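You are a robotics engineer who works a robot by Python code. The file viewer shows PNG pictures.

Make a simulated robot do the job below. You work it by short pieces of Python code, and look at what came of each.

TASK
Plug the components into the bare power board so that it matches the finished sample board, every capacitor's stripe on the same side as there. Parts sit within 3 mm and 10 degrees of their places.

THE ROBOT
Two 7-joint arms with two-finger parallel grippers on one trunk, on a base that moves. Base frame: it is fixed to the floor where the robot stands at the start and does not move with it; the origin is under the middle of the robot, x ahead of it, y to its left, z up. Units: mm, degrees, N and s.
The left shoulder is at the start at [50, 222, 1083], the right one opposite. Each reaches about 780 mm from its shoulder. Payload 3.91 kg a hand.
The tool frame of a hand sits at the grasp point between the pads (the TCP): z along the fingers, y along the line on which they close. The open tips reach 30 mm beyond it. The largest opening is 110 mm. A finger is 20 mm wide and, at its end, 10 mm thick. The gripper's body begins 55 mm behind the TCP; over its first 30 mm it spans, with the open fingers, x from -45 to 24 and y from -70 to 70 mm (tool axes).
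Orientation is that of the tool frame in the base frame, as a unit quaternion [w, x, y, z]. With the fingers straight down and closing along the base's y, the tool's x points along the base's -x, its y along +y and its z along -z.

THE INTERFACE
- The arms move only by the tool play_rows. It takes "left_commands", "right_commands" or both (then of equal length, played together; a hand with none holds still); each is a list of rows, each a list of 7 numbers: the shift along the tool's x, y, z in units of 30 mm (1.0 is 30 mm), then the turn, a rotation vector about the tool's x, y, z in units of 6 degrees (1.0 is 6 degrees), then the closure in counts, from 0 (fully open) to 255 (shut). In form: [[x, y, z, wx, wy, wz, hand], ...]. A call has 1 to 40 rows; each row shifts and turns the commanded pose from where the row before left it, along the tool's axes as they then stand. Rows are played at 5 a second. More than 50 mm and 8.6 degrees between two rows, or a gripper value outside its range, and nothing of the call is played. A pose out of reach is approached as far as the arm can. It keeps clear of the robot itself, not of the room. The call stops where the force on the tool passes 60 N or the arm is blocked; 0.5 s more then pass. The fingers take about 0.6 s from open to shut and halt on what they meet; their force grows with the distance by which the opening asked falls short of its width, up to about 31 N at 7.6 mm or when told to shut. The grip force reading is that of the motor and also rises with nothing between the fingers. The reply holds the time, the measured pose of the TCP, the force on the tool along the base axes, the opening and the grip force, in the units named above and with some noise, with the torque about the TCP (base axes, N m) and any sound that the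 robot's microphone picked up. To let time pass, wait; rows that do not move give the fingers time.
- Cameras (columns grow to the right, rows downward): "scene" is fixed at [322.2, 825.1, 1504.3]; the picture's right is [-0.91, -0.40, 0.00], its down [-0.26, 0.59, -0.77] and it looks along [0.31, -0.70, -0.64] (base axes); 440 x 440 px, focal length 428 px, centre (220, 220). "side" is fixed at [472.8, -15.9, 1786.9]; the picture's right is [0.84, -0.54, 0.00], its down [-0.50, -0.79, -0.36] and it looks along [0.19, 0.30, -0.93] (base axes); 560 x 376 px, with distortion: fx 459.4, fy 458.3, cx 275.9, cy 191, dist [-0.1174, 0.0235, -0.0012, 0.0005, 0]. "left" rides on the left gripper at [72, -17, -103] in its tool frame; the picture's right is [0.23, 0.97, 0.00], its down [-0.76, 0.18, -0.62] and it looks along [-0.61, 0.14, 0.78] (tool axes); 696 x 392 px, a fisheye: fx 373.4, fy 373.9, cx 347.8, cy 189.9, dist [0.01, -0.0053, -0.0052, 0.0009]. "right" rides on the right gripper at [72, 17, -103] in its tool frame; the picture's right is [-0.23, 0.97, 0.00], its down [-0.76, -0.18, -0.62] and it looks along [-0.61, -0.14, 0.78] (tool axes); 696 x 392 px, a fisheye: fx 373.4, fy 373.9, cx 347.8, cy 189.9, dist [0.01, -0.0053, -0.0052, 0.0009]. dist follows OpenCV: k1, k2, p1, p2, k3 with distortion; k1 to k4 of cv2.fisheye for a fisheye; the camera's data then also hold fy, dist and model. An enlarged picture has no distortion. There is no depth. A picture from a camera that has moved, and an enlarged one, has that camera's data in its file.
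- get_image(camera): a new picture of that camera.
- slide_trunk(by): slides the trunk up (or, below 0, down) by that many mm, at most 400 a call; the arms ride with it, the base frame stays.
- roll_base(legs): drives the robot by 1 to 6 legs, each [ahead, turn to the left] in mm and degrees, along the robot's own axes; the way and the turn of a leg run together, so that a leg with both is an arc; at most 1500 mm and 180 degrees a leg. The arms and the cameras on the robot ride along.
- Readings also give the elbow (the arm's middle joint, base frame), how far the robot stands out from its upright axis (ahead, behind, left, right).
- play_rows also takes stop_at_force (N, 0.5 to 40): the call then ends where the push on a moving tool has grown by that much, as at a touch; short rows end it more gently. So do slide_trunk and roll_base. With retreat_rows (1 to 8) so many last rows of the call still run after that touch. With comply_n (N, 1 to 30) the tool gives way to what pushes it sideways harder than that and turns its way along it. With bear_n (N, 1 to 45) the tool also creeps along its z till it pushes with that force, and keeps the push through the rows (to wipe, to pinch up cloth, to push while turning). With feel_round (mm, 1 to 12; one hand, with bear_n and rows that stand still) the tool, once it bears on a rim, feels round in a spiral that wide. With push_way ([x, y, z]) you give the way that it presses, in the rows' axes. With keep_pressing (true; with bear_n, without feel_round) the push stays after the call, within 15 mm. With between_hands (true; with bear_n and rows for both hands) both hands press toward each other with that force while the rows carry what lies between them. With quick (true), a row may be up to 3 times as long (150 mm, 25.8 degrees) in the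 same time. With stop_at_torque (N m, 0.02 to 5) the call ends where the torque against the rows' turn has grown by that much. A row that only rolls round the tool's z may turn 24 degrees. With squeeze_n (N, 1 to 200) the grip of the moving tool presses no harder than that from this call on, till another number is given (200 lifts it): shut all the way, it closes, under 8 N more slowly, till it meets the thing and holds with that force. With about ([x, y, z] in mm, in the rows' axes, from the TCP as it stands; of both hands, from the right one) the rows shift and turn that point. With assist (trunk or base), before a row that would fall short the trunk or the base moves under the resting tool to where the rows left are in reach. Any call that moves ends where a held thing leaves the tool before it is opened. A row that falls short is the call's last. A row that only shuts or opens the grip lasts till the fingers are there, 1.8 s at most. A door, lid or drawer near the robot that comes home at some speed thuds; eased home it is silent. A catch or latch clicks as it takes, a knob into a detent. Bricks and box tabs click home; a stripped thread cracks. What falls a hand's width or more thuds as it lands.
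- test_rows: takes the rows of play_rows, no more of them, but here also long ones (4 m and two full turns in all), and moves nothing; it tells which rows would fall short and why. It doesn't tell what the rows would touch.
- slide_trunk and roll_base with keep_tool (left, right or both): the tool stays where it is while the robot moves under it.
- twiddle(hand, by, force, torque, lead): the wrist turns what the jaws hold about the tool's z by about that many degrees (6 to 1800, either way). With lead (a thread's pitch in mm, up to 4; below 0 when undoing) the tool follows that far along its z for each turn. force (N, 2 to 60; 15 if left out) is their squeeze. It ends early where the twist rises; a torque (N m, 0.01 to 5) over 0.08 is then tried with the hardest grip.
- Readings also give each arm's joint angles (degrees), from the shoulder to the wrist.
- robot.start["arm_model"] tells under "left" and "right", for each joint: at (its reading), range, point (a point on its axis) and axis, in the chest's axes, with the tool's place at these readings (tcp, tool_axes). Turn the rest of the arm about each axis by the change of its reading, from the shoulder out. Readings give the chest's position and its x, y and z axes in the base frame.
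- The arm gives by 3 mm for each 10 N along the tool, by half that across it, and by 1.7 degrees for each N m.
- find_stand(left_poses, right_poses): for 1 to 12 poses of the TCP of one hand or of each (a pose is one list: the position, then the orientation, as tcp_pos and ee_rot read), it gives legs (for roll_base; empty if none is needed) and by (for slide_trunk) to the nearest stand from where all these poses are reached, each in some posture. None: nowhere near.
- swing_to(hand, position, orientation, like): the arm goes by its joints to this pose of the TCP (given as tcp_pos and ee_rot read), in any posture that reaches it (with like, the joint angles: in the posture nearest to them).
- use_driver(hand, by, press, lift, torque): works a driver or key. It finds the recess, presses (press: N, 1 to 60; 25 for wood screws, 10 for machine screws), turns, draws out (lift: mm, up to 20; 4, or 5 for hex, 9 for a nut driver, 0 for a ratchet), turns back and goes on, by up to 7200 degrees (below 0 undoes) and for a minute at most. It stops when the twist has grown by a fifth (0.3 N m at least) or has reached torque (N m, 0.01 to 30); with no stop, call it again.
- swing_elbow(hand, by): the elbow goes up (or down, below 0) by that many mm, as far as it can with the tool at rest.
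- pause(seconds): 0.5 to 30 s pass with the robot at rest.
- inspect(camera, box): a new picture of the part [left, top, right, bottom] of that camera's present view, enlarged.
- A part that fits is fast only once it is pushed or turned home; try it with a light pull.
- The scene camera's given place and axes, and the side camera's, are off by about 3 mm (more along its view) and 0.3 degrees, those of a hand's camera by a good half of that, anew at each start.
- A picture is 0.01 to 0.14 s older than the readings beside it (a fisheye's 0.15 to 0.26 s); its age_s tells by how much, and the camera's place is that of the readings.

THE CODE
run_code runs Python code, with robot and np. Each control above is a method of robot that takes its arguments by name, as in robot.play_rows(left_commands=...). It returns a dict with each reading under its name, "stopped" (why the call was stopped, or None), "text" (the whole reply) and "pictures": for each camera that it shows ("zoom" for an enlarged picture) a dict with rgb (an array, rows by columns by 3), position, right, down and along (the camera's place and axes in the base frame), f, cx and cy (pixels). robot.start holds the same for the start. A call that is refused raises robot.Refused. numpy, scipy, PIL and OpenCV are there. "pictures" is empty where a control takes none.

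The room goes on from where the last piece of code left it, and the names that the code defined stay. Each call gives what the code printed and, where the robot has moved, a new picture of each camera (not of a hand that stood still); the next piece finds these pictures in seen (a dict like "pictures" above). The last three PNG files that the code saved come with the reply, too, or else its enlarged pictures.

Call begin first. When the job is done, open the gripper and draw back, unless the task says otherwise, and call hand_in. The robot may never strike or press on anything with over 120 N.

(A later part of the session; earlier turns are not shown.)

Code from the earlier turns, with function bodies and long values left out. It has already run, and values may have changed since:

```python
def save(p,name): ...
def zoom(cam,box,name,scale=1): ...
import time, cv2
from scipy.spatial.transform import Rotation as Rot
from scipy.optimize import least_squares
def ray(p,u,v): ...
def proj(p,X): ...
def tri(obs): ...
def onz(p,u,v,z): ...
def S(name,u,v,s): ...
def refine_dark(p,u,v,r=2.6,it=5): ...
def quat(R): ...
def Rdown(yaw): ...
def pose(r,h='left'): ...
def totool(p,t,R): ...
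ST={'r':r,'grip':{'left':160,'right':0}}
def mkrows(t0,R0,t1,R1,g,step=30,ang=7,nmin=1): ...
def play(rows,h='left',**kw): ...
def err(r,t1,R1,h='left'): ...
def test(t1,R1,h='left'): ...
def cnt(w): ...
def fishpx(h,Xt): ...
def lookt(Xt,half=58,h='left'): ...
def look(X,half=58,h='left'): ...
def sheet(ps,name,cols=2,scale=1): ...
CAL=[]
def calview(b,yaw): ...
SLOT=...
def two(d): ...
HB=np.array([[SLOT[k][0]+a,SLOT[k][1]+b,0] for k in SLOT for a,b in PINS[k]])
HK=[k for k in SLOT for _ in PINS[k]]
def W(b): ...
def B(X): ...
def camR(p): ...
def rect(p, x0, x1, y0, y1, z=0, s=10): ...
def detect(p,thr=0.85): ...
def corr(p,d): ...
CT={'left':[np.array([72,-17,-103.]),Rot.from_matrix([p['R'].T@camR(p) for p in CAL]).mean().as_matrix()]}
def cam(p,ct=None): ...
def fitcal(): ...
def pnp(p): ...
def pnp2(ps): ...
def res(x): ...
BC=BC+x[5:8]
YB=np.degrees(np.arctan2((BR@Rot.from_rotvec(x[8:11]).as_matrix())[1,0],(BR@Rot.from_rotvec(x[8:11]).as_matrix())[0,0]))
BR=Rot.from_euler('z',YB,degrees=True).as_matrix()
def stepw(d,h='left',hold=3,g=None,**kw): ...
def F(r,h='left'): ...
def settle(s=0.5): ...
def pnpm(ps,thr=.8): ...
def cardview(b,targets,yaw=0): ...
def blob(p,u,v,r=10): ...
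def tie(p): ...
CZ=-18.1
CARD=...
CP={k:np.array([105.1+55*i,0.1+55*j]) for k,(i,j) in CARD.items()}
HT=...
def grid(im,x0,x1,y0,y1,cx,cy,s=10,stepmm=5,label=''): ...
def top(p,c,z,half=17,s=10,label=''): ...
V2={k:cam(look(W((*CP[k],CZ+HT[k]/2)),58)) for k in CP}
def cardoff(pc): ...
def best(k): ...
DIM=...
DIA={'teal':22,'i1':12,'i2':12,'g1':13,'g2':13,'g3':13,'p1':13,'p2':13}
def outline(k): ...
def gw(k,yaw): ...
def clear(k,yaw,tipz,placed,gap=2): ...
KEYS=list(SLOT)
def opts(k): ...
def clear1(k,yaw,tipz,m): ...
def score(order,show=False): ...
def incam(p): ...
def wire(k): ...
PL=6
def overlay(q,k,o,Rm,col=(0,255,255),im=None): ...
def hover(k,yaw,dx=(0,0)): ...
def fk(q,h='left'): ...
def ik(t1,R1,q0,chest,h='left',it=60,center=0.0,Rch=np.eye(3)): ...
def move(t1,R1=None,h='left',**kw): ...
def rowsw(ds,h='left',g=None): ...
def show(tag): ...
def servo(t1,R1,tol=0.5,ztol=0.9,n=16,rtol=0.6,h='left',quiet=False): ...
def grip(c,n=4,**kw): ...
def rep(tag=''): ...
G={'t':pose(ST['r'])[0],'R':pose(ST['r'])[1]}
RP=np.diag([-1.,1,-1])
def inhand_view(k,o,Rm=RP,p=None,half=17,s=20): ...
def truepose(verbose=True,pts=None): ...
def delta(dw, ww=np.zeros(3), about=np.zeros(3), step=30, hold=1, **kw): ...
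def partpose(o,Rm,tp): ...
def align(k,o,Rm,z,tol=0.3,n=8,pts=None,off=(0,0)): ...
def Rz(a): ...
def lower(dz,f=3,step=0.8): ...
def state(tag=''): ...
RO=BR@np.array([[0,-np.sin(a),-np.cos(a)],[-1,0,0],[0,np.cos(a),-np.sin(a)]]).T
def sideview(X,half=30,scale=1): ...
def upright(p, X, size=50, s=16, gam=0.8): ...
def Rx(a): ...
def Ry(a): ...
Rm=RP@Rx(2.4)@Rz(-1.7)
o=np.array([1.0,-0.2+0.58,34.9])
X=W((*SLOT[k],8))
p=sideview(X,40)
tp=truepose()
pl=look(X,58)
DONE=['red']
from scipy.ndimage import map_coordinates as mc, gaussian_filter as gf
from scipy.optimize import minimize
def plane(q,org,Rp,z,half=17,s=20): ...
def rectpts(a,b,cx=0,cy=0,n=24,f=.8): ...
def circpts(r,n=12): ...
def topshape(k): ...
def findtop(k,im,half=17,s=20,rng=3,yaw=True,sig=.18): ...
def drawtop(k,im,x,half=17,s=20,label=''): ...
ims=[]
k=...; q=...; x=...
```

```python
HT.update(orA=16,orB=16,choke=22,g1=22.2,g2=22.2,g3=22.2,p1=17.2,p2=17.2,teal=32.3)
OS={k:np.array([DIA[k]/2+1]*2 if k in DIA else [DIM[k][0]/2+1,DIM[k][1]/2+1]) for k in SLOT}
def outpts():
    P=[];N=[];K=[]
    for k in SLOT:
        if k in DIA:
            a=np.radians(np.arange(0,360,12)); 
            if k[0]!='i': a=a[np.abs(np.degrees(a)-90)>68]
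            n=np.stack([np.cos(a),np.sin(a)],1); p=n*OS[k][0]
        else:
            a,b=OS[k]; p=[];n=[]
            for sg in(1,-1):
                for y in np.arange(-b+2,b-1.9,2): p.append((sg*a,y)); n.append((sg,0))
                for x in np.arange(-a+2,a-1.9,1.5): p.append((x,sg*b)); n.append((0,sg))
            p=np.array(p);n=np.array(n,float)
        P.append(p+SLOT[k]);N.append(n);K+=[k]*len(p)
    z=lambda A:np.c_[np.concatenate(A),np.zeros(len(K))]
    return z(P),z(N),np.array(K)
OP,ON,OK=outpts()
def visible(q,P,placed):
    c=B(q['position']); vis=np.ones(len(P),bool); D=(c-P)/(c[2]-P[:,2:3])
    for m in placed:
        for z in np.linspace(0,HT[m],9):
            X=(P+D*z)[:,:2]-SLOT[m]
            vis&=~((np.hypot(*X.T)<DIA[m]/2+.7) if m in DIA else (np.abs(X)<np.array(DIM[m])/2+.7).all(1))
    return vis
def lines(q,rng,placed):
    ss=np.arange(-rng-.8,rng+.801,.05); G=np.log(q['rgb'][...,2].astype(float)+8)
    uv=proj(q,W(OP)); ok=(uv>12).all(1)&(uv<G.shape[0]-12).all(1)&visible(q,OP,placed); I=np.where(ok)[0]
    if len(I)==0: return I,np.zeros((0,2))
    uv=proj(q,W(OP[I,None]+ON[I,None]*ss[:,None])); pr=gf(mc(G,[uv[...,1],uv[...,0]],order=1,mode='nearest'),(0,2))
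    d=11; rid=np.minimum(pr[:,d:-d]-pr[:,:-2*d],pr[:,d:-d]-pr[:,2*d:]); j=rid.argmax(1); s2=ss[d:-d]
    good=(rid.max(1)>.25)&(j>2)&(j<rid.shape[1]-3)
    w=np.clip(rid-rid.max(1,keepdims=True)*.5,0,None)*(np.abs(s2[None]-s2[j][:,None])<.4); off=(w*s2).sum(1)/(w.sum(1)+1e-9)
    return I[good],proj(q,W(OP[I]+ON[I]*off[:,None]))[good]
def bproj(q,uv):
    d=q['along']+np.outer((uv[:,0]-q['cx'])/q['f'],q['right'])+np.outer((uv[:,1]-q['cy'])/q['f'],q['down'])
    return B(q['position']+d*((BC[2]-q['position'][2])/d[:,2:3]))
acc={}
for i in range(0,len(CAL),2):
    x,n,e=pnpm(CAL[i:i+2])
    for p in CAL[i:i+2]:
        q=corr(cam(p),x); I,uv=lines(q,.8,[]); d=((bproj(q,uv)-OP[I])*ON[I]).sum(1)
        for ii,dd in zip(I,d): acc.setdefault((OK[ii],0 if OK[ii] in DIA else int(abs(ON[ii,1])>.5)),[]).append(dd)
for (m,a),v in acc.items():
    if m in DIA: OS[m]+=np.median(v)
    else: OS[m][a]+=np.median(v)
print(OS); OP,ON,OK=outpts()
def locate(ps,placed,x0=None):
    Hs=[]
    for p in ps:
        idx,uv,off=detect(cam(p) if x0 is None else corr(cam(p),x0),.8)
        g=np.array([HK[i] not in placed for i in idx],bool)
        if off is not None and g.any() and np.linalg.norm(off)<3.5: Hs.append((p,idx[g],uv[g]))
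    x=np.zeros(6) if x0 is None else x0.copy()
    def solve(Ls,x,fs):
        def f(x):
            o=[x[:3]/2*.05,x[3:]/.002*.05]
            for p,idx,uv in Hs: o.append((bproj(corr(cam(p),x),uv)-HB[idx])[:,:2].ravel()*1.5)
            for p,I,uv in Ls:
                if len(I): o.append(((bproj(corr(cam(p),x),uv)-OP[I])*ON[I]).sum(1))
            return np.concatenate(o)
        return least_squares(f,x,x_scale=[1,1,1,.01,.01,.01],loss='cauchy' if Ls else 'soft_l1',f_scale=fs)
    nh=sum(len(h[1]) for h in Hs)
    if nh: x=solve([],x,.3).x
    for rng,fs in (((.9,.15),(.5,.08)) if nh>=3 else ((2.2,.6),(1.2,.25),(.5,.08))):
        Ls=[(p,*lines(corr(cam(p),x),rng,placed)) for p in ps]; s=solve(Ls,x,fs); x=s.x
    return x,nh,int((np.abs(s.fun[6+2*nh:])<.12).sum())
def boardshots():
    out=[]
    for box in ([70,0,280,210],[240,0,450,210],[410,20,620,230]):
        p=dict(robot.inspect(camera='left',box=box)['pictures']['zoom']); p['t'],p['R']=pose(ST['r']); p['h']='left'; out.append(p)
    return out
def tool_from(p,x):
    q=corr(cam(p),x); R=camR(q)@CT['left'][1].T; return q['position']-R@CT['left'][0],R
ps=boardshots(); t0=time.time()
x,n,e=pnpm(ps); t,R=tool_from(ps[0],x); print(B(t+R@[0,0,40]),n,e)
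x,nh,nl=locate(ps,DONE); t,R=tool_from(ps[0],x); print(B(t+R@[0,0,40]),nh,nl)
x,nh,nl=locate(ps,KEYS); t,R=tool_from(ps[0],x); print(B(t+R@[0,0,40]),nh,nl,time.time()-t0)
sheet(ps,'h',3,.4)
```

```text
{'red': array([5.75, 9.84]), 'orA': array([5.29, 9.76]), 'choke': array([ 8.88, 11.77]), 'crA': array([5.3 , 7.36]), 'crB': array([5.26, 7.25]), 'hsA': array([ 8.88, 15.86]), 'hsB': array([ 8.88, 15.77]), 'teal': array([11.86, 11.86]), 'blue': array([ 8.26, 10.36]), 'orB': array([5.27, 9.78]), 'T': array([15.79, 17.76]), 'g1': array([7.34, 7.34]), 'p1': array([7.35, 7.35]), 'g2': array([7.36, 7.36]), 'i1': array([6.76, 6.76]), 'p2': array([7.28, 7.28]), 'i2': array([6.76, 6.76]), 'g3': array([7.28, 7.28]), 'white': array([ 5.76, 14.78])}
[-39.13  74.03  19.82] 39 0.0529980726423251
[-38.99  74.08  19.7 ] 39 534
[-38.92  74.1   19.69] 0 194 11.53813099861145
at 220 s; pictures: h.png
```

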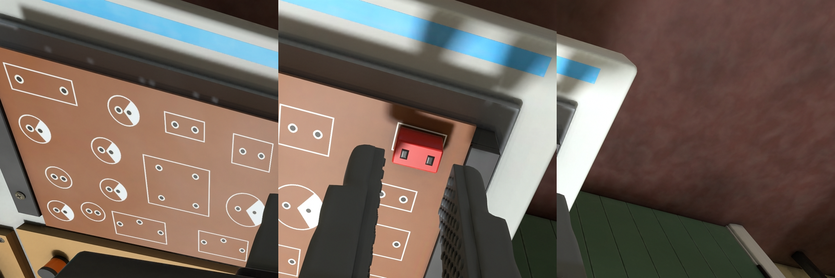

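```python
ZS=95
def goto(b,yaw,**kw): return move(W(b),Rdown(YB+yaw),**kw)
def curyaw():
    return ST.get('yaw',0)
def travel(xy,yaw,g=None):
    t,R=pose(ST['r']); b=B(t)
    if b[2]<ZS-6: delta(np.array([0,0,ZS-b[2]]),step=12,hold=0)
    y0=curyaw(); n=max(1,int(np.ceil(abs(yaw-y0)/100))); b=B(pose(ST['r'])[0])
    for i in range(1,n+1):
        p=b[:2]+(np.array(xy)-b[:2])*i/n; goto((*p,ZS),y0+(yaw-y0)*i/n,g=g,step=25,ang=8); ST['yaw']=y0+(yaw-y0)*i/n
def seetop(k,o,Rm,rng=3):
    # o: guess of the body's bottom centre in the tool; returns the measured top centre (tool) and yaw
    p=lookt(o+Rm@[0,0,HT[k]/2],58); q=incam(p); im=plane(q,o,Rm,HT[k]); x=findtop(k,im,rng=rng)
    return o+Rm@[x[0],x[1],HT[k]],x[2],q
def gripoff(k,yaw): return np.array([3.,0]) if k.startswith('hs') and yaw%180 else np.zeros(2)
def approach(k,yaw,tipz,w=None,src=None,xoff=0):
    c=CP[k] if src is None else src; w=gw(k,yaw) if w is None else w
    travel(c,yaw,g=cnt(w+12)); R1=Rdown(YB+yaw); Rm=R1.T@BR
    zg=CZ+tipz+30; zh=CZ+HT[k]+34
    r=goto((*c,zh),yaw,step=12,hold=1); zs=[B(r['left_tcp_pos'])[2]]; z=zh
    want=np.array([xoff,0.])
    def meas(rng):
        settle(); t,R=pose(ST['r']); o=R.T@(W((*c,CZ))-t); o[2]=np.mean(zs)-CZ
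        tp,yw,q=seetop(k,o,Rm,rng); return tp-Rm@[0,0,HT[k]],yw,q
    o,yw,q=meas(3); print('hover',o,round(yw,1))
    e=o[:2]-want; 
    if np.linalg.norm(e)>3.5: raise RuntimeError('part not where expected')
    delta(R1@np.array([*e,0]),hold=0)
    dz=zg+2-np.mean(zs); r=delta(np.array([0,0,dz]),step=3,stop_at_force=5)
    if r['stopped']: raise RuntimeError('touch on the way down')
    zs=[z+dz for z in zs]+[B(r['left_tcp_pos'])[2]]
    for i in range(9):
        o,yw,q=meas(2.4); e=o[:2]-want; print(' at',o,round(yw,1))
        dz=zg-np.mean(zs)
        if i>0 and abs(e[1])<(.22 if i<5 else .35) and abs(e[0])<.8: break
        if i==8: break
        dd=R1@np.array([e[0]*.6,e[1]*.7,0])
        if i==0: r=delta(dd+[0,0,dz],step=1)
        else: r=play(rowsw([dd+[0,0,2.5],[0,0,0],[0,0,-1.25+dz],[0,0,-1.25],[0,0,0]]))
        zs=[z+dz for z in zs]+[B(r['left_tcp_pos'])[2]]
    G.update(k=k,o0=o,Rm0=Rm,qA=q,yawA=yw,w=w,pick=yaw); rep('ready')
def bottomview(k,q,o,Rm,z=0,label=''):
    # plane through the body's bottom, in the hand's axes, with the model's footprint
    im=plane(q,o,RP,z); im=np.clip((im/255.)**.7*255,0,255).astype(np.uint8).copy(); ov=im.copy()
    L=wire(k)[0]; L=(L@Rm.T)@RP
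    cv2.polylines(ov,[np.round(np.stack([(17-L[:,1])*20,(17-L[:,0])*20],1)*16).astype(np.int32)],False,(0,255,255),1,cv2.LINE_AA,4)
    cv2.line(ov,(340,0),(340,680),(0,255,255),1); im=cv2.addWeighted(ov,.6,im,.4,0); cv2.putText(im,label,(4,22),0,.7,(0,0,255),2); return im
def grasp():
    k=G['k']; grip(cnt(G['w']+2.5),3); grip(255,6); rep('shut')
    r=delta(np.array([0,0,12.]),step=2,stop_at_force=8)
    if r['stopped']: raise RuntimeError('held back')
    delta(np.array([0,0,20.]),step=8); settle(1); rep('lifted')
    o,Rm=G['o0'],G['Rm0']; tp,yw,q=seetop(k,o,Rm,1.5); o1=tp-Rm@[0,0,HT[k]]; print('in hand',o1,round(yw,1),'change',o1-o,round(yw-G['yawA'],1))
    G.update(o=o1,Rm=Rm@Rz(yw-G['yawA']),qB=q)
    sheet([bottomview(k,G['qA'],o,Rm,0,'before'),bottomview(k,q,o1,G['Rm'],0,'held'),drawtop(k,plane(q,o,Rm,HT[k]),np.array([*(Rm.T@(o1-o))[:2],yw]),label='top')],'h',3,.8)
approach('white',0,4); grasp()
```

```text
hover [ 0.98 -1.51 45.97] 0.2
 at [ 0.08 -0.3  35.98] 0.2
 at [ 0.42  0.33 34.69] 0.2
 at [-0.28  0.43 33.92] 0.2
 at [-0.22 -0.42 33.97] 0.2
 at [ 0.06  0.53 34.16] 0.2
 at [-0.12 -0.44 33.95] 0.2
 at [ 0.15  0.91 34.1 ] 0.2
 at [-0.06 -0.09 34.01] 0.2
ready tcp [104.98  56.07  15.97] F [0.27 0.12 0.31] T [0.02 0.04 0.  ] w 40.0 gf 0.0
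shut tcp [104.98  56.07  15.97] F [-0.03 -0.13  0.02] T [-0.03 -0.    0.02] w 26.8 gf 30.8
lifted tcp [104.07  55.02  47.97] F [-0.22  0.17 -0.25] T [ 0.02  0.01 -0.02] w 26.8 gf 31.2
in hand [-0.19  0.16 34.01] 0.2 change [-0.13  0.25  0.  ] -0.0
at 244 s; pictures: scene, left, side, h.png
```

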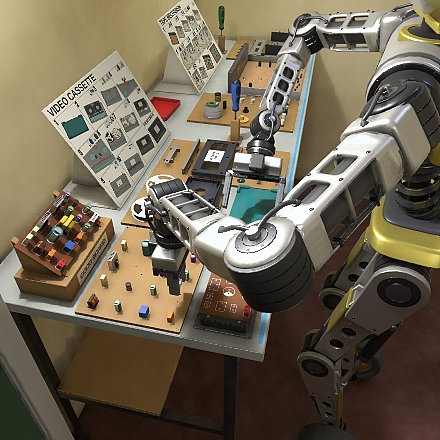

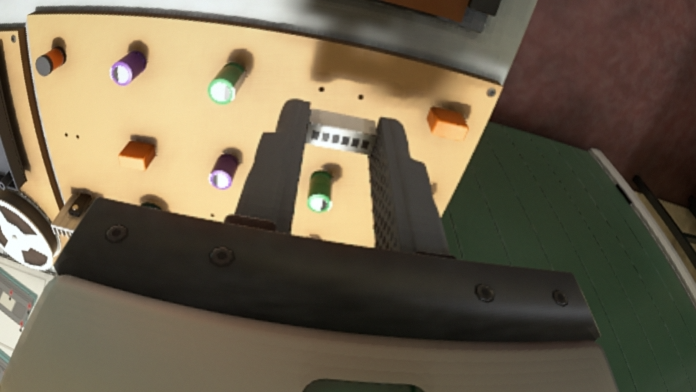

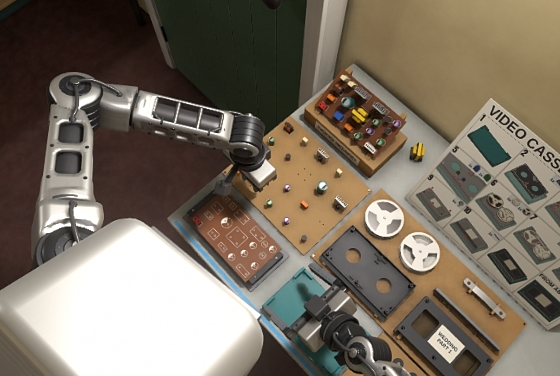

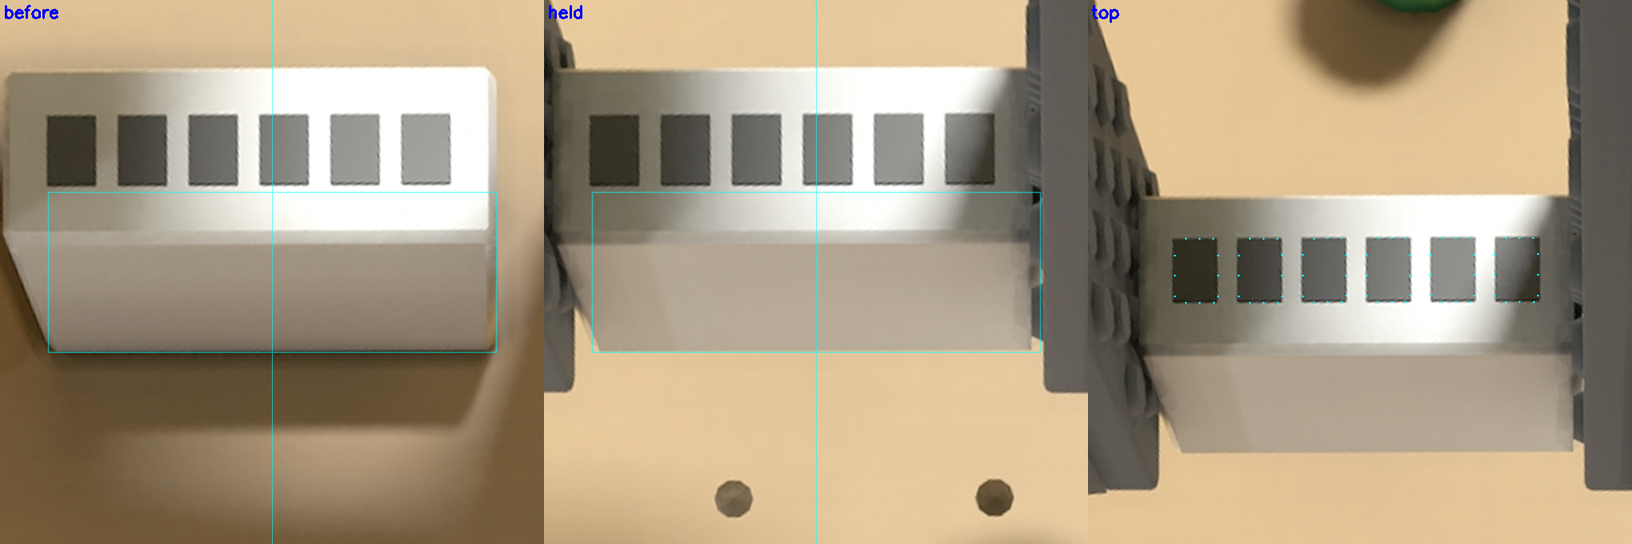

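```python
def where(x0=None):
    ps=boardshots(); x,nh,nl=locate(ps,DONE,x0); t,R=tool_from(ps[0],x); G['nf']=(nh,nl)
    if nl+3*nh<25: print('few landmarks',nh,nl)
    return t,R
def pstate(tag='',show=True):
    k=G['k']; r=ST['r']; t,R=where(); o,Rm=G['o'],G['Rm']
    Rb=BR.T@R@Rm; w=np.degrees(Rot.from_matrix(Rb).as_rotvec()); b=B(t+R@o)-(*SLOT[k],0); tip=b+Rb@[0,0,-PL]
    f=F(r)@BR; b=np.array([tip[0],tip[1],b[2]])
    if show: print(tag,'pins/bottom',b,'w',w.round(1),'F',f.round(1),G['nf'])
    return b,w,f
def carry(yaw,z0=19,zend=8.3):
    k=G['k']; o,Rm=G['o'],G['Rm']; R1=Rdown(YB+yaw); G['place']=yaw
    assert np.degrees(np.linalg.norm(Rot.from_matrix(BR.T@R1@Rm).as_rotvec()))<8
    xy=np.array(SLOT[k])-(BR.T@R1@o)[:2]; travel(xy,yaw)
    goto((*xy,o[2]+42),yaw,step=15,hold=1); settle(); tip=o+Rm@[0,0,-PL]
    b,w,f=pstate('high')
    if np.hypot(*b[:2])>4: raise RuntimeError('off')
    delta(-BR@[b[0],b[1],0],-BR@w,tip,hold=0); r=delta(np.array([0,0,z0-b[2]]),step=3,stop_at_force=4)
    if r['stopped']: raise RuntimeError('touch on the way down')
    descend(zend)
def descend(zend=8.3):
    k=G['k']; tip=G['o']+G['Rm']@[0,0,-PL]
    for i in range(14):
        settle(); b,w,f=pstate('down')
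        if b[2]<zend+.9:
            if np.hypot(*b[:2])<.45 or i>=12: return b
            play(rowsw([[0,0,4]+BR@[-.6*b[0],-.6*b[1],0],[0,0,0],[0,0,-1.3],[0,0,-1.3],[0,0,zend-b[2]-1.4],[0,0,0]])); continue
        dz=-min(3.5,b[2]-zend); gn=.9 if np.hypot(*b[:2])>1 else .6
        r=delta(BR@[-gn*b[0],-gn*b[1],dz],-BR@w*(np.abs(w).max()>.4),tip,step=1.2,stop_at_force=4)
        if r['stopped']: raise RuntimeError('touch on the way down')
def press(fmax=13,n=22):
    snap=False
    for i in range(n):
        r=stepw([0,0,-1],hold=2); sn='snap' in r['text']; snap|=sn; b,w,f=pstate('press')
        if (snap and f[2]>5) or f[2]>fmax or np.hypot(*f[:2])>9: break
    print('SNAP' if snap else 'NO SNAP'); G['snap']=snap
    return snap,b,f
def shots(k):
    X=W((*SLOT[k],HT[k]/2)); p=sideview(X,45); ps=boardshots(); x,nh,nl=locate(ps,DONE); q=corr(cam(look(X,58)),x)
    im=plane(q,W(SLOT[k]),BR,HT[k]); xx=findtop(k,im,rng=1.5) if k!='T' else np.zeros(3); print('placed',k,xx)
    return [drawtop(k,im,xx,label=k),upright(p,X,45,15)]
def release():
    k=G['k']
    for i in range(8):
        if F(ST['r'])[2]<-1: break
        stepw([0,0,.8],hold=2)
    b,w,f=pstate('pull')
    if f[2]>-1 or b[2]>1.2: raise RuntimeError('pull test doubtful')
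    stepw([0,0,-.6],hold=1); grip(cnt(G['w']+4),5); rep('opened')
    up=HT[k]-(G['o'][2]-30)+6
    r=delta(np.array([0,0,up]),step=3,stop_at_force=4)
    if r['stopped']: raise RuntimeError('touch on the way up')
    DONE.append(k); grip(cnt(G['w']+14),2); settle(); return shots(k)
carry(0); ok,b,f=press()
if ok: sheet(release(),'h',2,.7)
```

```text
high pins/bottom [-0.19  0.86 41.8 ] w [ 0.2  0.1 -0.1] F [ 0.2 -0.1 -0.4] (35, 452)
down pins/bottom [-0.19 -0.16 19.15] w [ 0.2  0.2 -0.2] F [ 0.   0.2 -0. ] (22, 313)
down pins/bottom [-0.08  0.06 15.11] w [ 0.2  0.2 -0.1] F [ 0.1 -0.3  0.2] (22, 301)
down pins/bottom [-0.11  0.16 11.34] w [ 0.2  0.2 -0.1] F [-0.3  0.2  0.4] (19, 275)
down pins/bottom [-1.07 -0.12  8.77] w [ 0.2  0.2 -0.1] F [ 0.2 -0.2 -0.2] (18, 258)
down pins/bottom [0.02 0.22 8.05] w [ 0.2  0.2 -0.1] F [-0.1  0.1 -0.1] (18, 256)
press pins/bottom [0.12 0.25 7.07] w [ 0.2  0.2 -0.1] F [ 0.3  0.2 -0.6] (18, 253)
press pins/bottom [0.69 0.17 6.37] w [ 0.2 -0.  -0.1] F [1.2 0.3 1.2] (18, 256)
press pins/bottom [0.7  0.13 5.55] w [ 0.2  0.1 -0.2] F [ 1.  -0.3  1. ] (17, 253)
press pins/bottom [0.68 0.07 4.92] w [ 0.2  0.1 -0.1] F [1.3 0.6 1.9] (18, 252)
press pins/bottom [ 0.7  -0.1   4.08] w [ 0.2  0.1 -0.2] F [1.2 0.3 4. ] (18, 252)
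press pins/bottom [ 0.71 -0.18  3.7 ] w [ 0.2  0.1 -0.2] F [0.2 0.8 4.8] (17, 251)
press pins/bottom [ 0.71 -0.21  2.86] w [ 0.2  0.1 -0.2] F [0.7 0.9 6.1] (16, 247)
press pins/bottom [ 0.71 -0.22  2.56] w [ 0.3  0.  -0.2] F [1.5 1.5 6.7] (16, 245)
press pins/bottom [ 0.72 -0.24  2.16] w [ 0.3 -0.1 -0.2] F [2.4 1.4 7.6] (15, 241)
press pins/bottom [ 0.72 -0.22  0.8 ] w [ 0.3 -0.1 -0.2] F [2.2 1.8 6.5] (15, 235)
['heard: snap']
press pins/bottom [ 0.71 -0.17  0.17] w [ 0.1  0.  -0.2] F [1.8 0.5 6. ] (15, 232)
SNAP
pull pins/bottom [ 0.7  -0.2  -0.35] w [ 0.1  0.1 -0.2] F [ 1.9 -2.9 -3. ] (15, 230)
opened tcp [-38.9  -72.31  34.87] F [ 0.22 -0.2   0.18] T [0.01 0.02 0.01] w 32.1 gf 0.0
placed white [ 0.41 -0.33 -0.11]
at 274 s; pictures: scene, left, side, h.png
```

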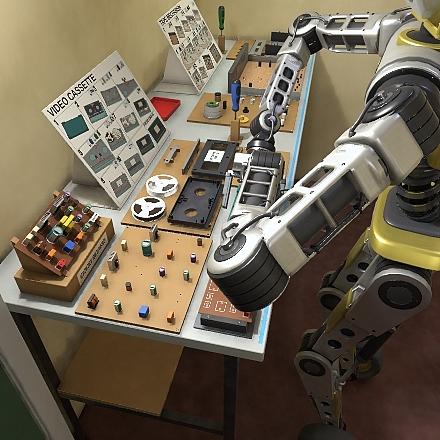

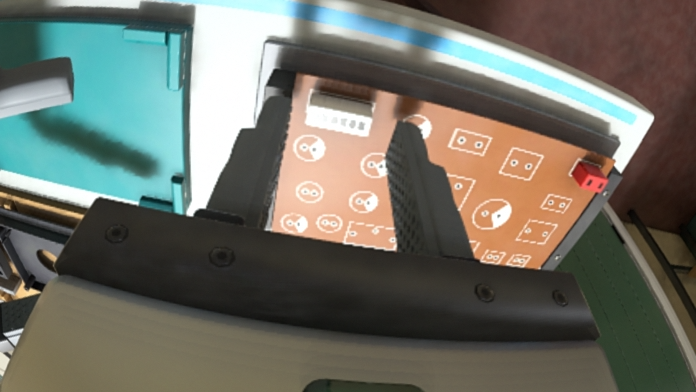

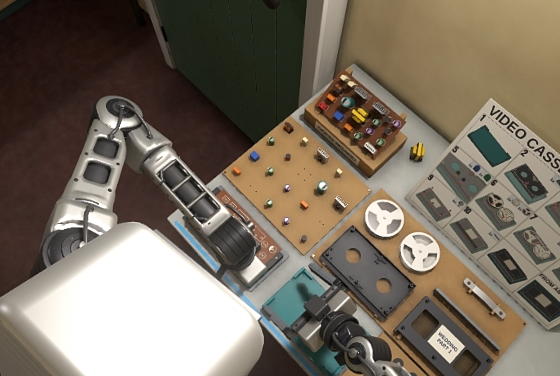

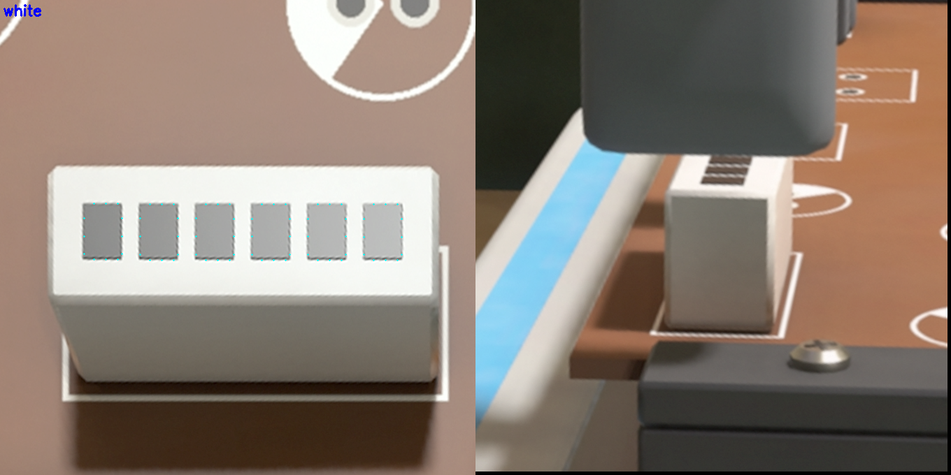

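```python
def release():
    k=G['k']
    for i in range(8):
        if F(ST['r'])[2]<-1: break
        stepw([0,0,.8],hold=2)
    b,w,f=pstate('pull')
    if f[2]>-1 or b[2]>1.2: raise RuntimeError('pull test doubtful')
    stepw([0,0,-.6],hold=1); grip(cnt(G['w']+3.5),5); rep('opened')
    up=max(HT[m] for m in DONE+[k])+7-(G['o'][2]-30)
    r=delta(np.array([0,0,up]),step=3,stop_at_force=4)
    if r['stopped']: raise RuntimeError('touch on the way up')
    DONE.append(k); grip(cnt(G['w']+14),2); settle(); return shots(k)
YC=0.15
def approach(k,yaw,tipz,w=None,src=None,want=(0,0)):
    c=CP[k] if src is None else src; w=gw(k,yaw) if w is None else w
    travel(c,yaw,g=cnt(w+12)); R1=Rdown(YB+yaw); Rm=R1.T@BR
    zg=CZ+tipz+30; zh=CZ+HT[k]+34; want=np.array(want,float)+(0,YC)
    c2=c-(BR.T@R1@np.array([*want,0]))[:2]
    r=goto((*c2,zh),yaw,step=12,hold=1); zs=[B(r['left_tcp_pos'])[2],zh]
    def meas(rng):
        settle(); t,R=pose(ST['r']); o=R.T@(W((*c,CZ))-t); o[2]=np.mean(zs)-CZ
        if rng<3: o[:2]=want
        tp,yw,q=seetop(k,o,Rm,rng); return tp-Rm@[0,0,HT[k]],yw,q
    o,yw,q=meas(3); print('hover',o,round(yw,1))
    e=o[:2]-want
    if np.linalg.norm(e)>3.5: raise RuntimeError('part not where expected')
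    delta(R1@np.array([*e,0]),hold=0)
    dz=zg+2-np.mean(zs); r=delta(np.array([0,0,dz]),step=3,stop_at_force=5)
    if r['stopped']: raise RuntimeError('touch on the way down')
    zs=[z+dz for z in zs]+[B(r['left_tcp_pos'])[2]]; log=[]
    for i in range(12):
        o,yw,q=meas(2.1); e=o[:2]-want; log.append(e.round(1).tolist())
        dz=zg-np.mean(zs)
        if i>0 and abs(e[1])<(.22 if i<6 else .35) and abs(e[0])<.9: break
        if i==11: break
        gn=.7 if i==0 else .4
        dd=R1@np.array([e[0]*gn,e[1]*gn,0])
        if i==0: r=delta(dd+[0,0,dz],step=1)
        else: r=play(rowsw([dd+[0,0,2.5],[0,0,0],[0,0,-1.25+dz],[0,0,-1.25],[0,0,0]]))
        zs=[z+dz for z in zs]+[B(r['left_tcp_pos'])[2]]
    print(log); G.update(k=k,o0=o,Rm0=Rm,qA=q,yawA=yw,w=w,pick=yaw); rep('ready')
approach('i1',0,4); grasp()
```

```text
hover [-0.99  0.73 49.33] 0.0
[[0.4, 0.3], [-0.9, -0.5], [0.4, 0.2], [0.1, -0.2]]
ready tcp [ 105.51 -110.53   14.87] F [0.11 0.35 0.06] T [-0.02  0.01  0.02] w 23.9 gf 0.1
shut tcp [ 105.51 -110.53   14.87] F [0.06 0.05 0.01] T [-0.03 -0.04 -0.01] w 10.5 gf 31.2
lifted tcp [ 104.22 -108.76   48.37] F [-0.15 -0.28 -0.12] T [ 0.01  0.01 -0.02] w 10.5 gf 30.9
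in hand [ 0.18  0.13 33.83] 0.0 change [0.04 0.18 0.  ] 0.0
at 292 s; pictures: scene, left, side, h.png
```

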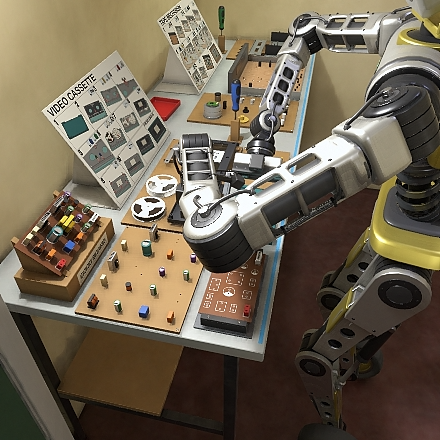

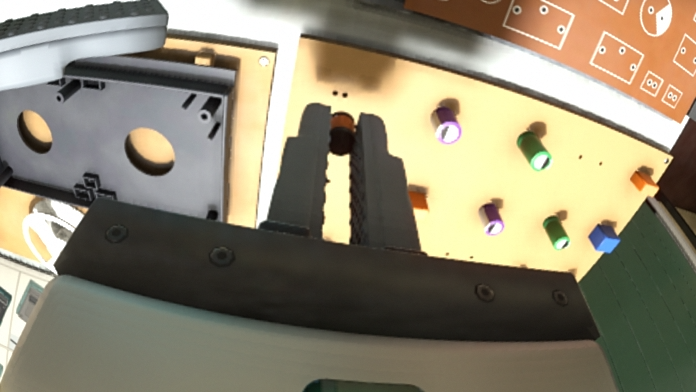

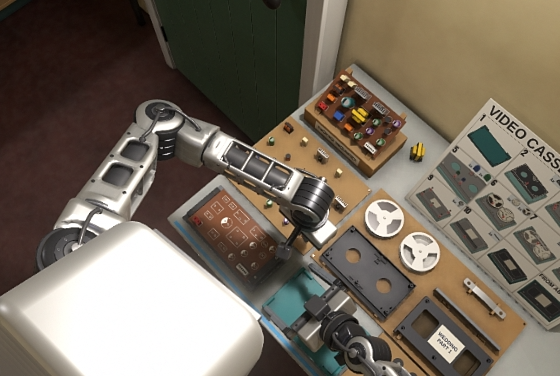

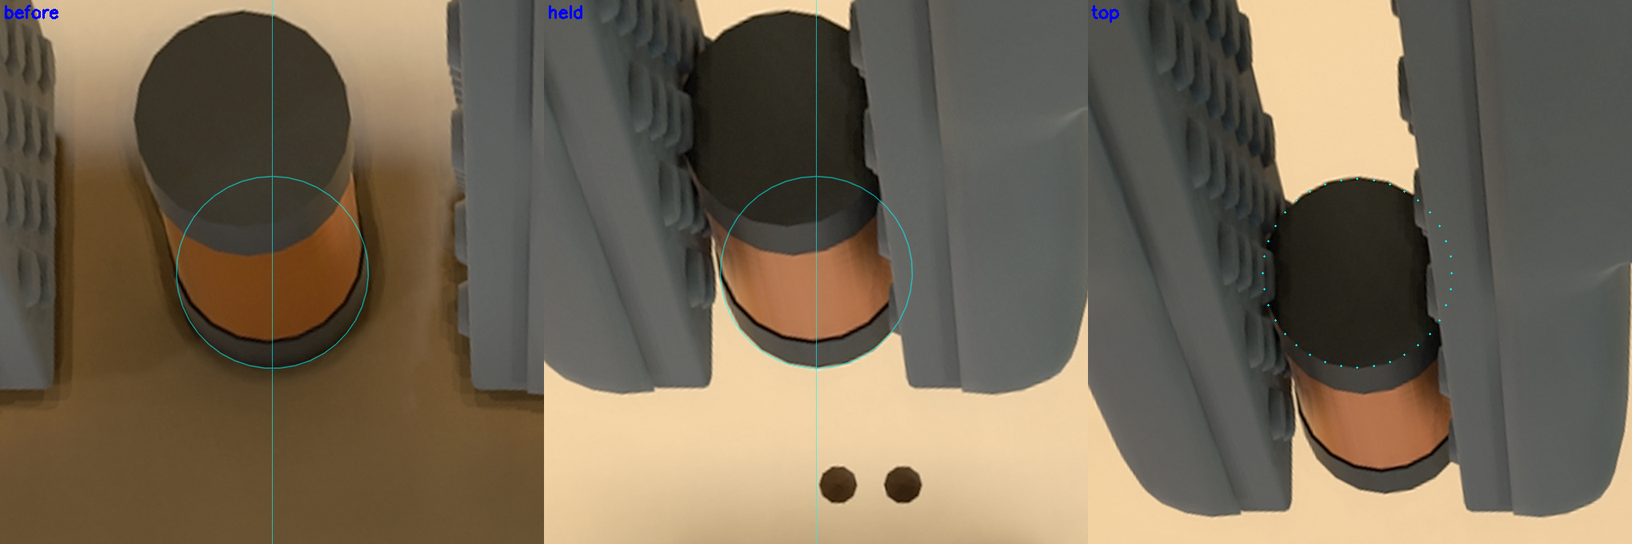

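```python
tO=W((0,-225,80)); move(tO,RO,h='right',step=10)
def put(yaw):
    carry(yaw); ok,b,f=press()
    if not ok: sheet([upright(sideview(W((*SLOT[G['k']],8)),40),W((*SLOT[G['k']],8)),40,17)]+inhand_view(G['k'],G['o'],G['Rm']),'p',3,.7); raise RuntimeError('not home')
    sheet(release(),'p',2,.55)
_ps=pstate
def press(fmax=13,n=22):
    snap=False; log=[]
    for i in range(n):
        r=stepw([0,0,-1],hold=2); sn='snap' in r['text']; snap|=sn; b,w,f=pstate('press',False); log.append('(%.1f %.1f %.1f|%.1f)'%(*b,f[2]))
        if (snap and f[2]>5) or f[2]>fmax or np.hypot(*f[:2])>9: break
    print(' '.join(log)); print('SNAP' if snap else 'NO SNAP','F',f); G['snap']=snap
    return snap,b,f
put(0)
approach('blue',0,4); grasp()
```

```text
high pins/bottom [ 0.23 -0.05 41.47] w [-0.3 -0.1  0. ] F [0.2 0.1 0.1] (35, 508)
down pins/bottom [ 0.51  0.18 19.15] w [0.2 0.  0. ] F [-0.1  0.1 -0.2] (34, 485)
down pins/bottom [ 0.66  0.24 15.22] w [0.1 0.  0. ] F [-0.2  0.1  0.3] (34, 483)
down pins/bottom [ 0.34  0.24 11.79] w [0.1 0.  0. ] F [ 0.2 -0.1 -0.1] (32, 480)
down pins/bottom [0.02 0.27 8.45] w [0.1 0.  0. ] F [-0.1  0.  -0.2] (33, 480)
['heard: snap']
(0.1 0.4 7.5|0.1) (0.2 0.3 6.6|0.5) (0.2 0.2 6.0|1.4) (0.2 0.1 5.4|1.5) (0.2 -0.0 4.6|3.7) (0.2 0.0 4.3|3.5) (0.2 -0.1 3.3|5.5) (0.2 -0.1 3.0|6.9) (0.2 -0.2 2.2|7.9) (0.2 -0.1 1.0|6.5)
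SNAP F [ 0.09 -0.49  6.53]
pull pins/bottom [ 0.18 -0.11  0.67] w [ 0.2 -0.   0. ] F [ 1.6 -0.1 -2.4] (33, 460)
opened tcp [ 32.96 -63.11  34.17] F [ 0.14 -0.13 -0.05] T [0.01 0.02 0.  ] w 15.6 gf 0.1
placed i1 [ 0.44 -0.11  0.  ]
hover [-0.28 -0.46 50.38] 0.6
[[-0.9, 0.3], [0.0, -0.3], [0.1, -0.1]]
ready tcp [160.95 109.8   17.07] F [ 0.29 -0.08 -0.02] T [-0.03  0.07  0.  ] w 31.4 gf 0.0
shut tcp [160.95 109.8   17.07] F [-0.18  0.01 -0.09] T [-0.01  0.01 -0.03] w 18.1 gf 31.4
lifted tcp [159.79 110.13  48.07] F [ 0.23 -0.05 -0.1 ] T [-0.01 -0.03 -0.02] w 18.1 gf 30.7
in hand [-0.09 -0.05 34.23] 0.5 change [-0.2  -0.08  0.  ] 0.0
at 336 s; pictures: scene, right, left, side, p.png, h.png
```

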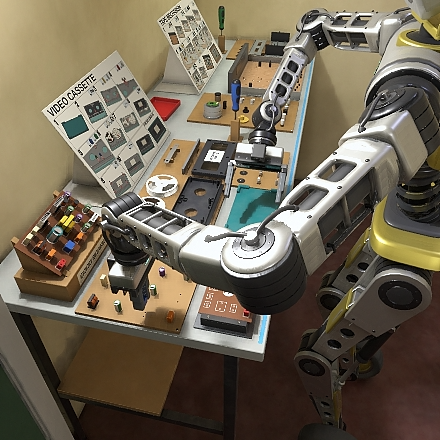

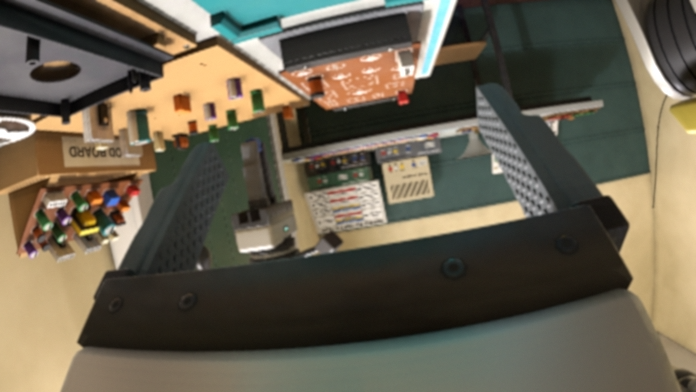

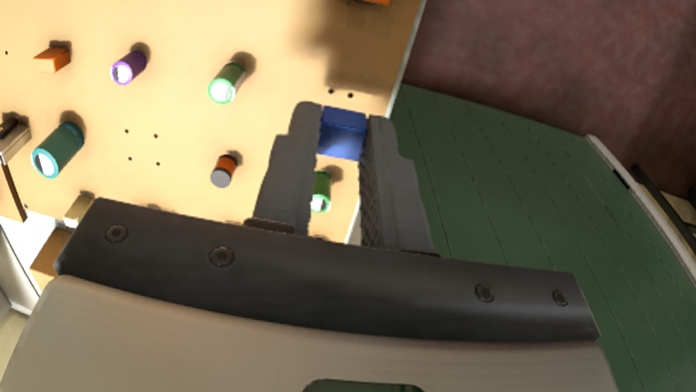

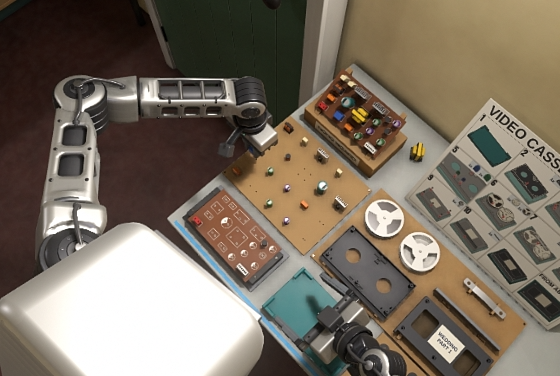

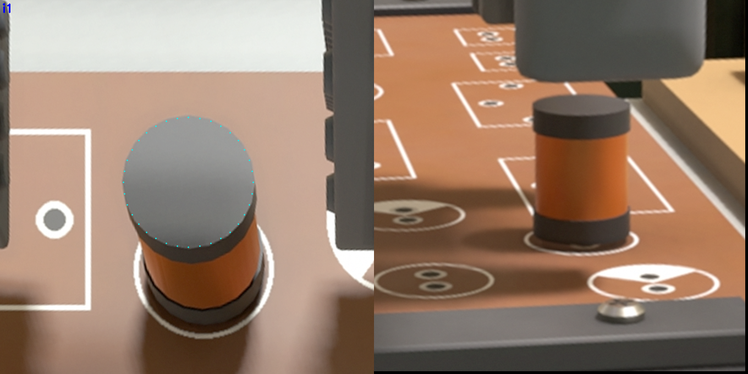

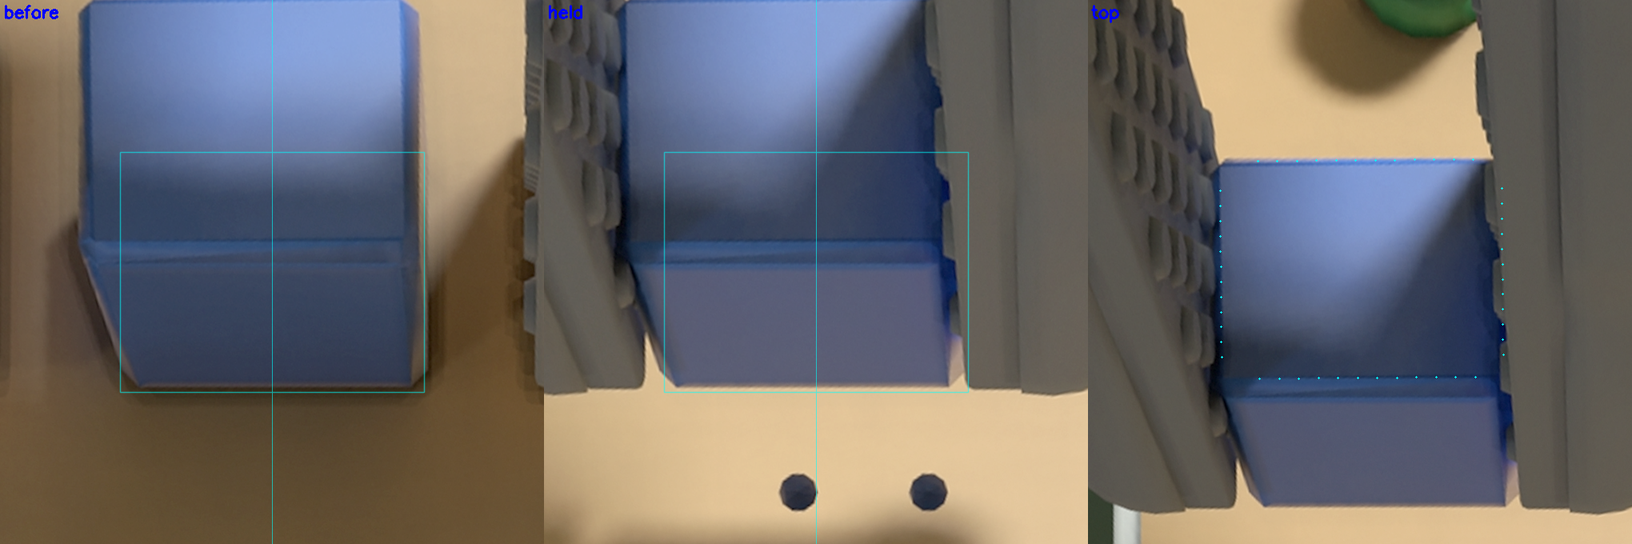

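```python
def press(fmax=13,n=26):
    snap=False; log=[]
    for i in range(n):
        r=stepw([0,0,-1],hold=3); sn='snap' in r['text']; snap|=sn; b,w,f=pstate('press',False); log.append('(%.1f %.1f %.1f|%.1f)%s'%(*b,f[2],'*' if sn else ''))
        if (snap and f[2]>10.5) or f[2]>fmax or np.hypot(*f[:2])>9: break
    print(' '.join(log)); print('SNAP' if snap else 'NO SNAP','F',f); G['snap']=snap
    return snap,b,f
def release():
    k=G['k']
    for i in range(12):
        if F(ST['r'])[2]<-1: break
        stepw([0,0,.8],hold=2)
    b,w,f=pstate('pull')
    if f[2]>-1 or b[2]>1.2: raise RuntimeError('pull test doubtful')
    stepw([0,0,-.6],hold=1); grip(cnt(G['w']+3.5),5); rep('opened')
    up=max(HT[m] for m in DONE+[k])+7-(G['o'][2]-30)
    r=delta(np.array([0,0,up]),step=3,stop_at_force=4)
    if r['stopped']: raise RuntimeError('touch on the way up')
    DONE.append(k); grip(cnt(G['w']+14),2); settle(); return shots(k)
put(0)
sheet([upright(sideview(W((*SLOT[m],6)),30),W((*SLOT[m],6)),26,20,.6) for m in ('i1','white','blue')],'h',3)
```

```text
high pins/bottom [ 0.63  1.58 40.79] w [-0.1  0.2 -0.1] F [ 0.1  0.2 -0.1] (29, 445)
down pins/bottom [ 0.54  0.44 19.21] w [ 0.5 -0.2 -0.1] F [0.  0.3 0. ] (27, 394)
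down pins/bottom [-0.06 -0.44 15.64] w [-0.   0.2  0.4] F [ 0.2 -0.2 -0. ] (25, 389)
down pins/bottom [ 0.93 -0.25 12.24] w [-0.   0.2 -0.1] F [ 0.1 -0.  -0. ] (25, 388)
down pins/bottom [-0.05 -0.73  7.79] w [-0.1  0.2 -0.1] F [-0.3  0.3 -0.4] (23, 365)
down pins/bottom [-0.04  0.31  8.99] w [-0.   0.2 -0.1] F [-0.1  0.1 -0.2] (26, 383)
['heard: snap']
(-0.1 0.3 7.9|0.1) (0.3 0.3 7.0|0.1) (0.2 0.2 6.3|1.3) (0.2 -0.0 5.7|1.5) (0.3 -0.2 4.7|3.6) (0.3 -0.2 4.7|3.4) (0.3 -0.1 3.6|5.0) (0.3 -0.2 2.9|6.6) (0.3 -0.2 2.5|7.6) (0.3 -0.1 0.8|6.1)* (0.3 0.0 -0.1|6.0) (0.3 0.0 -0.2|8.1) (0.3 0.0 -0.2|11.5)
SNAP F [ 0.77  1.23 11.46]
pull pins/bottom [ 0.25  0.   -0.22] w [-0.1  0.1 -0.1] F [ 1.  -0.6 -3.1] (22, 340)
opened tcp [-32.41  29.76  33.97] F [-0.03 -0.12 -0.09] T [-0.03  0.01 -0.01] w 22.9 gf 0.0
placed blue [0.27 0.37 0.81]
at 372 s; pictures: scene, left, side, p.png, h.png
```

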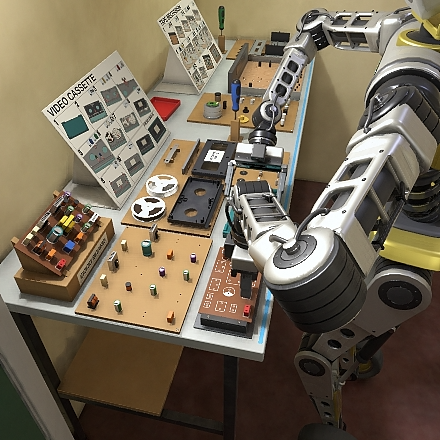

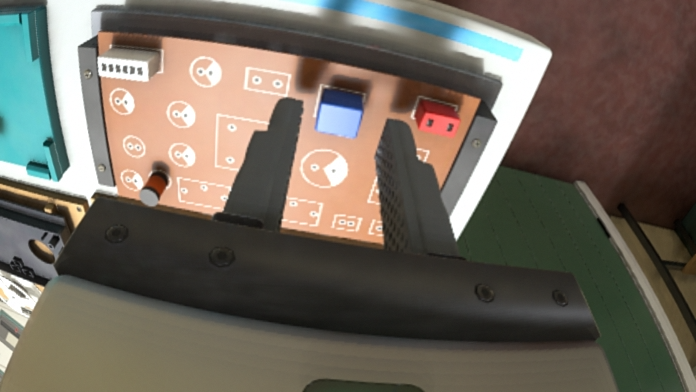

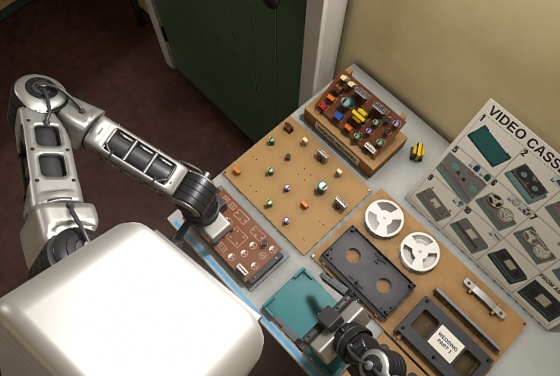

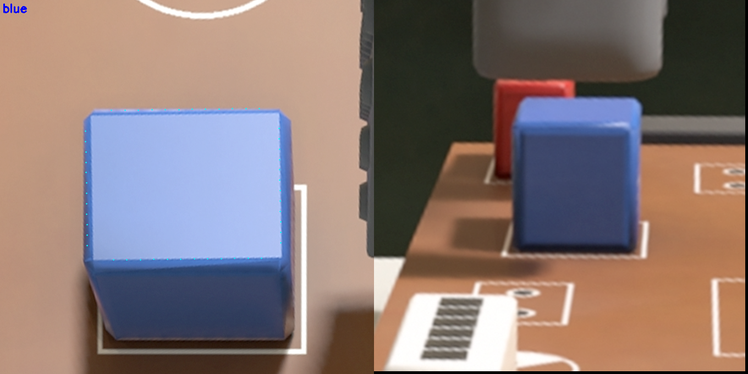

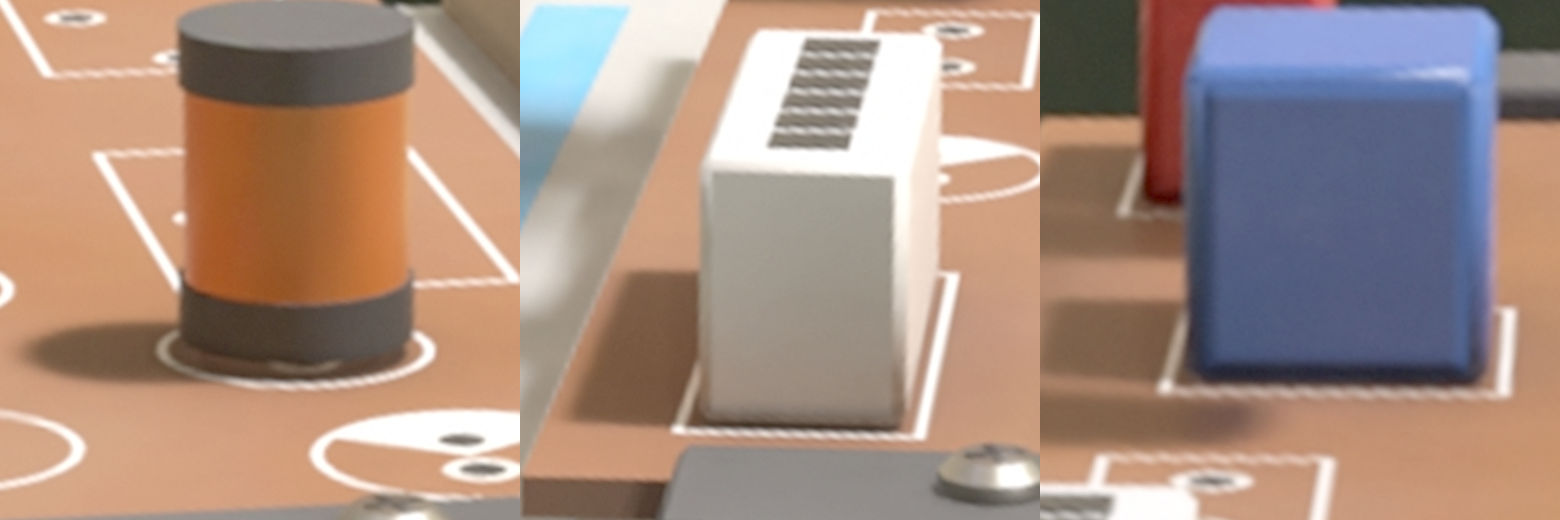

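```python
def tamp(k,yaw=0,fmax=10):
    travel(SLOT[k],yaw,g=250); goto((*SLOT[k],HT[k]+30+5),yaw,step=10,hold=1); settle()
    t,R=where(); b=B(t+R@[0,0,30]); delta(BR@np.array([*(np.array(SLOT[k])-b[:2]),HT[k]+2.5-b[2]]))
    log=[]
    for i in range(12):
        r=stepw([0,0,-.8]); t,R=where(); b=B(t+R@[0,0,30]); log.append('(%.1f|%.1f)'%(b[2],F(r)[2]))
        if F(r)[2]>fmax: break
    print(' '.join(log)); delta(np.array([0,0,25.]),step=5); settle()
tamp('i1')
sheet([upright(sideview(W((*SLOT[m],6)),30),W((*SLOT[m],6)),26,16,.6) for m in ('i1',)],'p',1)
approach('orA',0,4); grasp()
```

```text
(17.7|0.1) (17.8|0.2) (16.8|0.8) (16.6|2.2) (16.6|5.1) (16.6|5.0) (15.7|6.4) (15.5|7.0) (15.5|9.2) (15.5|9.3) (15.4|12.1)
hover [-1.89  0.66 49.68] 0.6
[[0.9, -0.1], [-0.2, 0.0]]
ready tcp [104.48 110.42  17.07] F [-0.01  0.26 -0.19] T [ 0.01  0.01 -0.02] w 29.7 gf 0.1
shut tcp [104.48 110.42  17.07] F [-0.24 -0.09  0.02] T [0.03 0.   0.  ] w 16.8 gf 31.2
lifted tcp [105.82 111.08  48.77] F [-0.05  0.18 -0.31] T [ 0.01 -0.01  0.02] w 16.8 gf 31.1
in hand [-0.14  0.34 34.34] -0.3 change [0.03 0.19 0.  ] -1.1
at 403 s; pictures: scene, left, side, p.png, h.png
```

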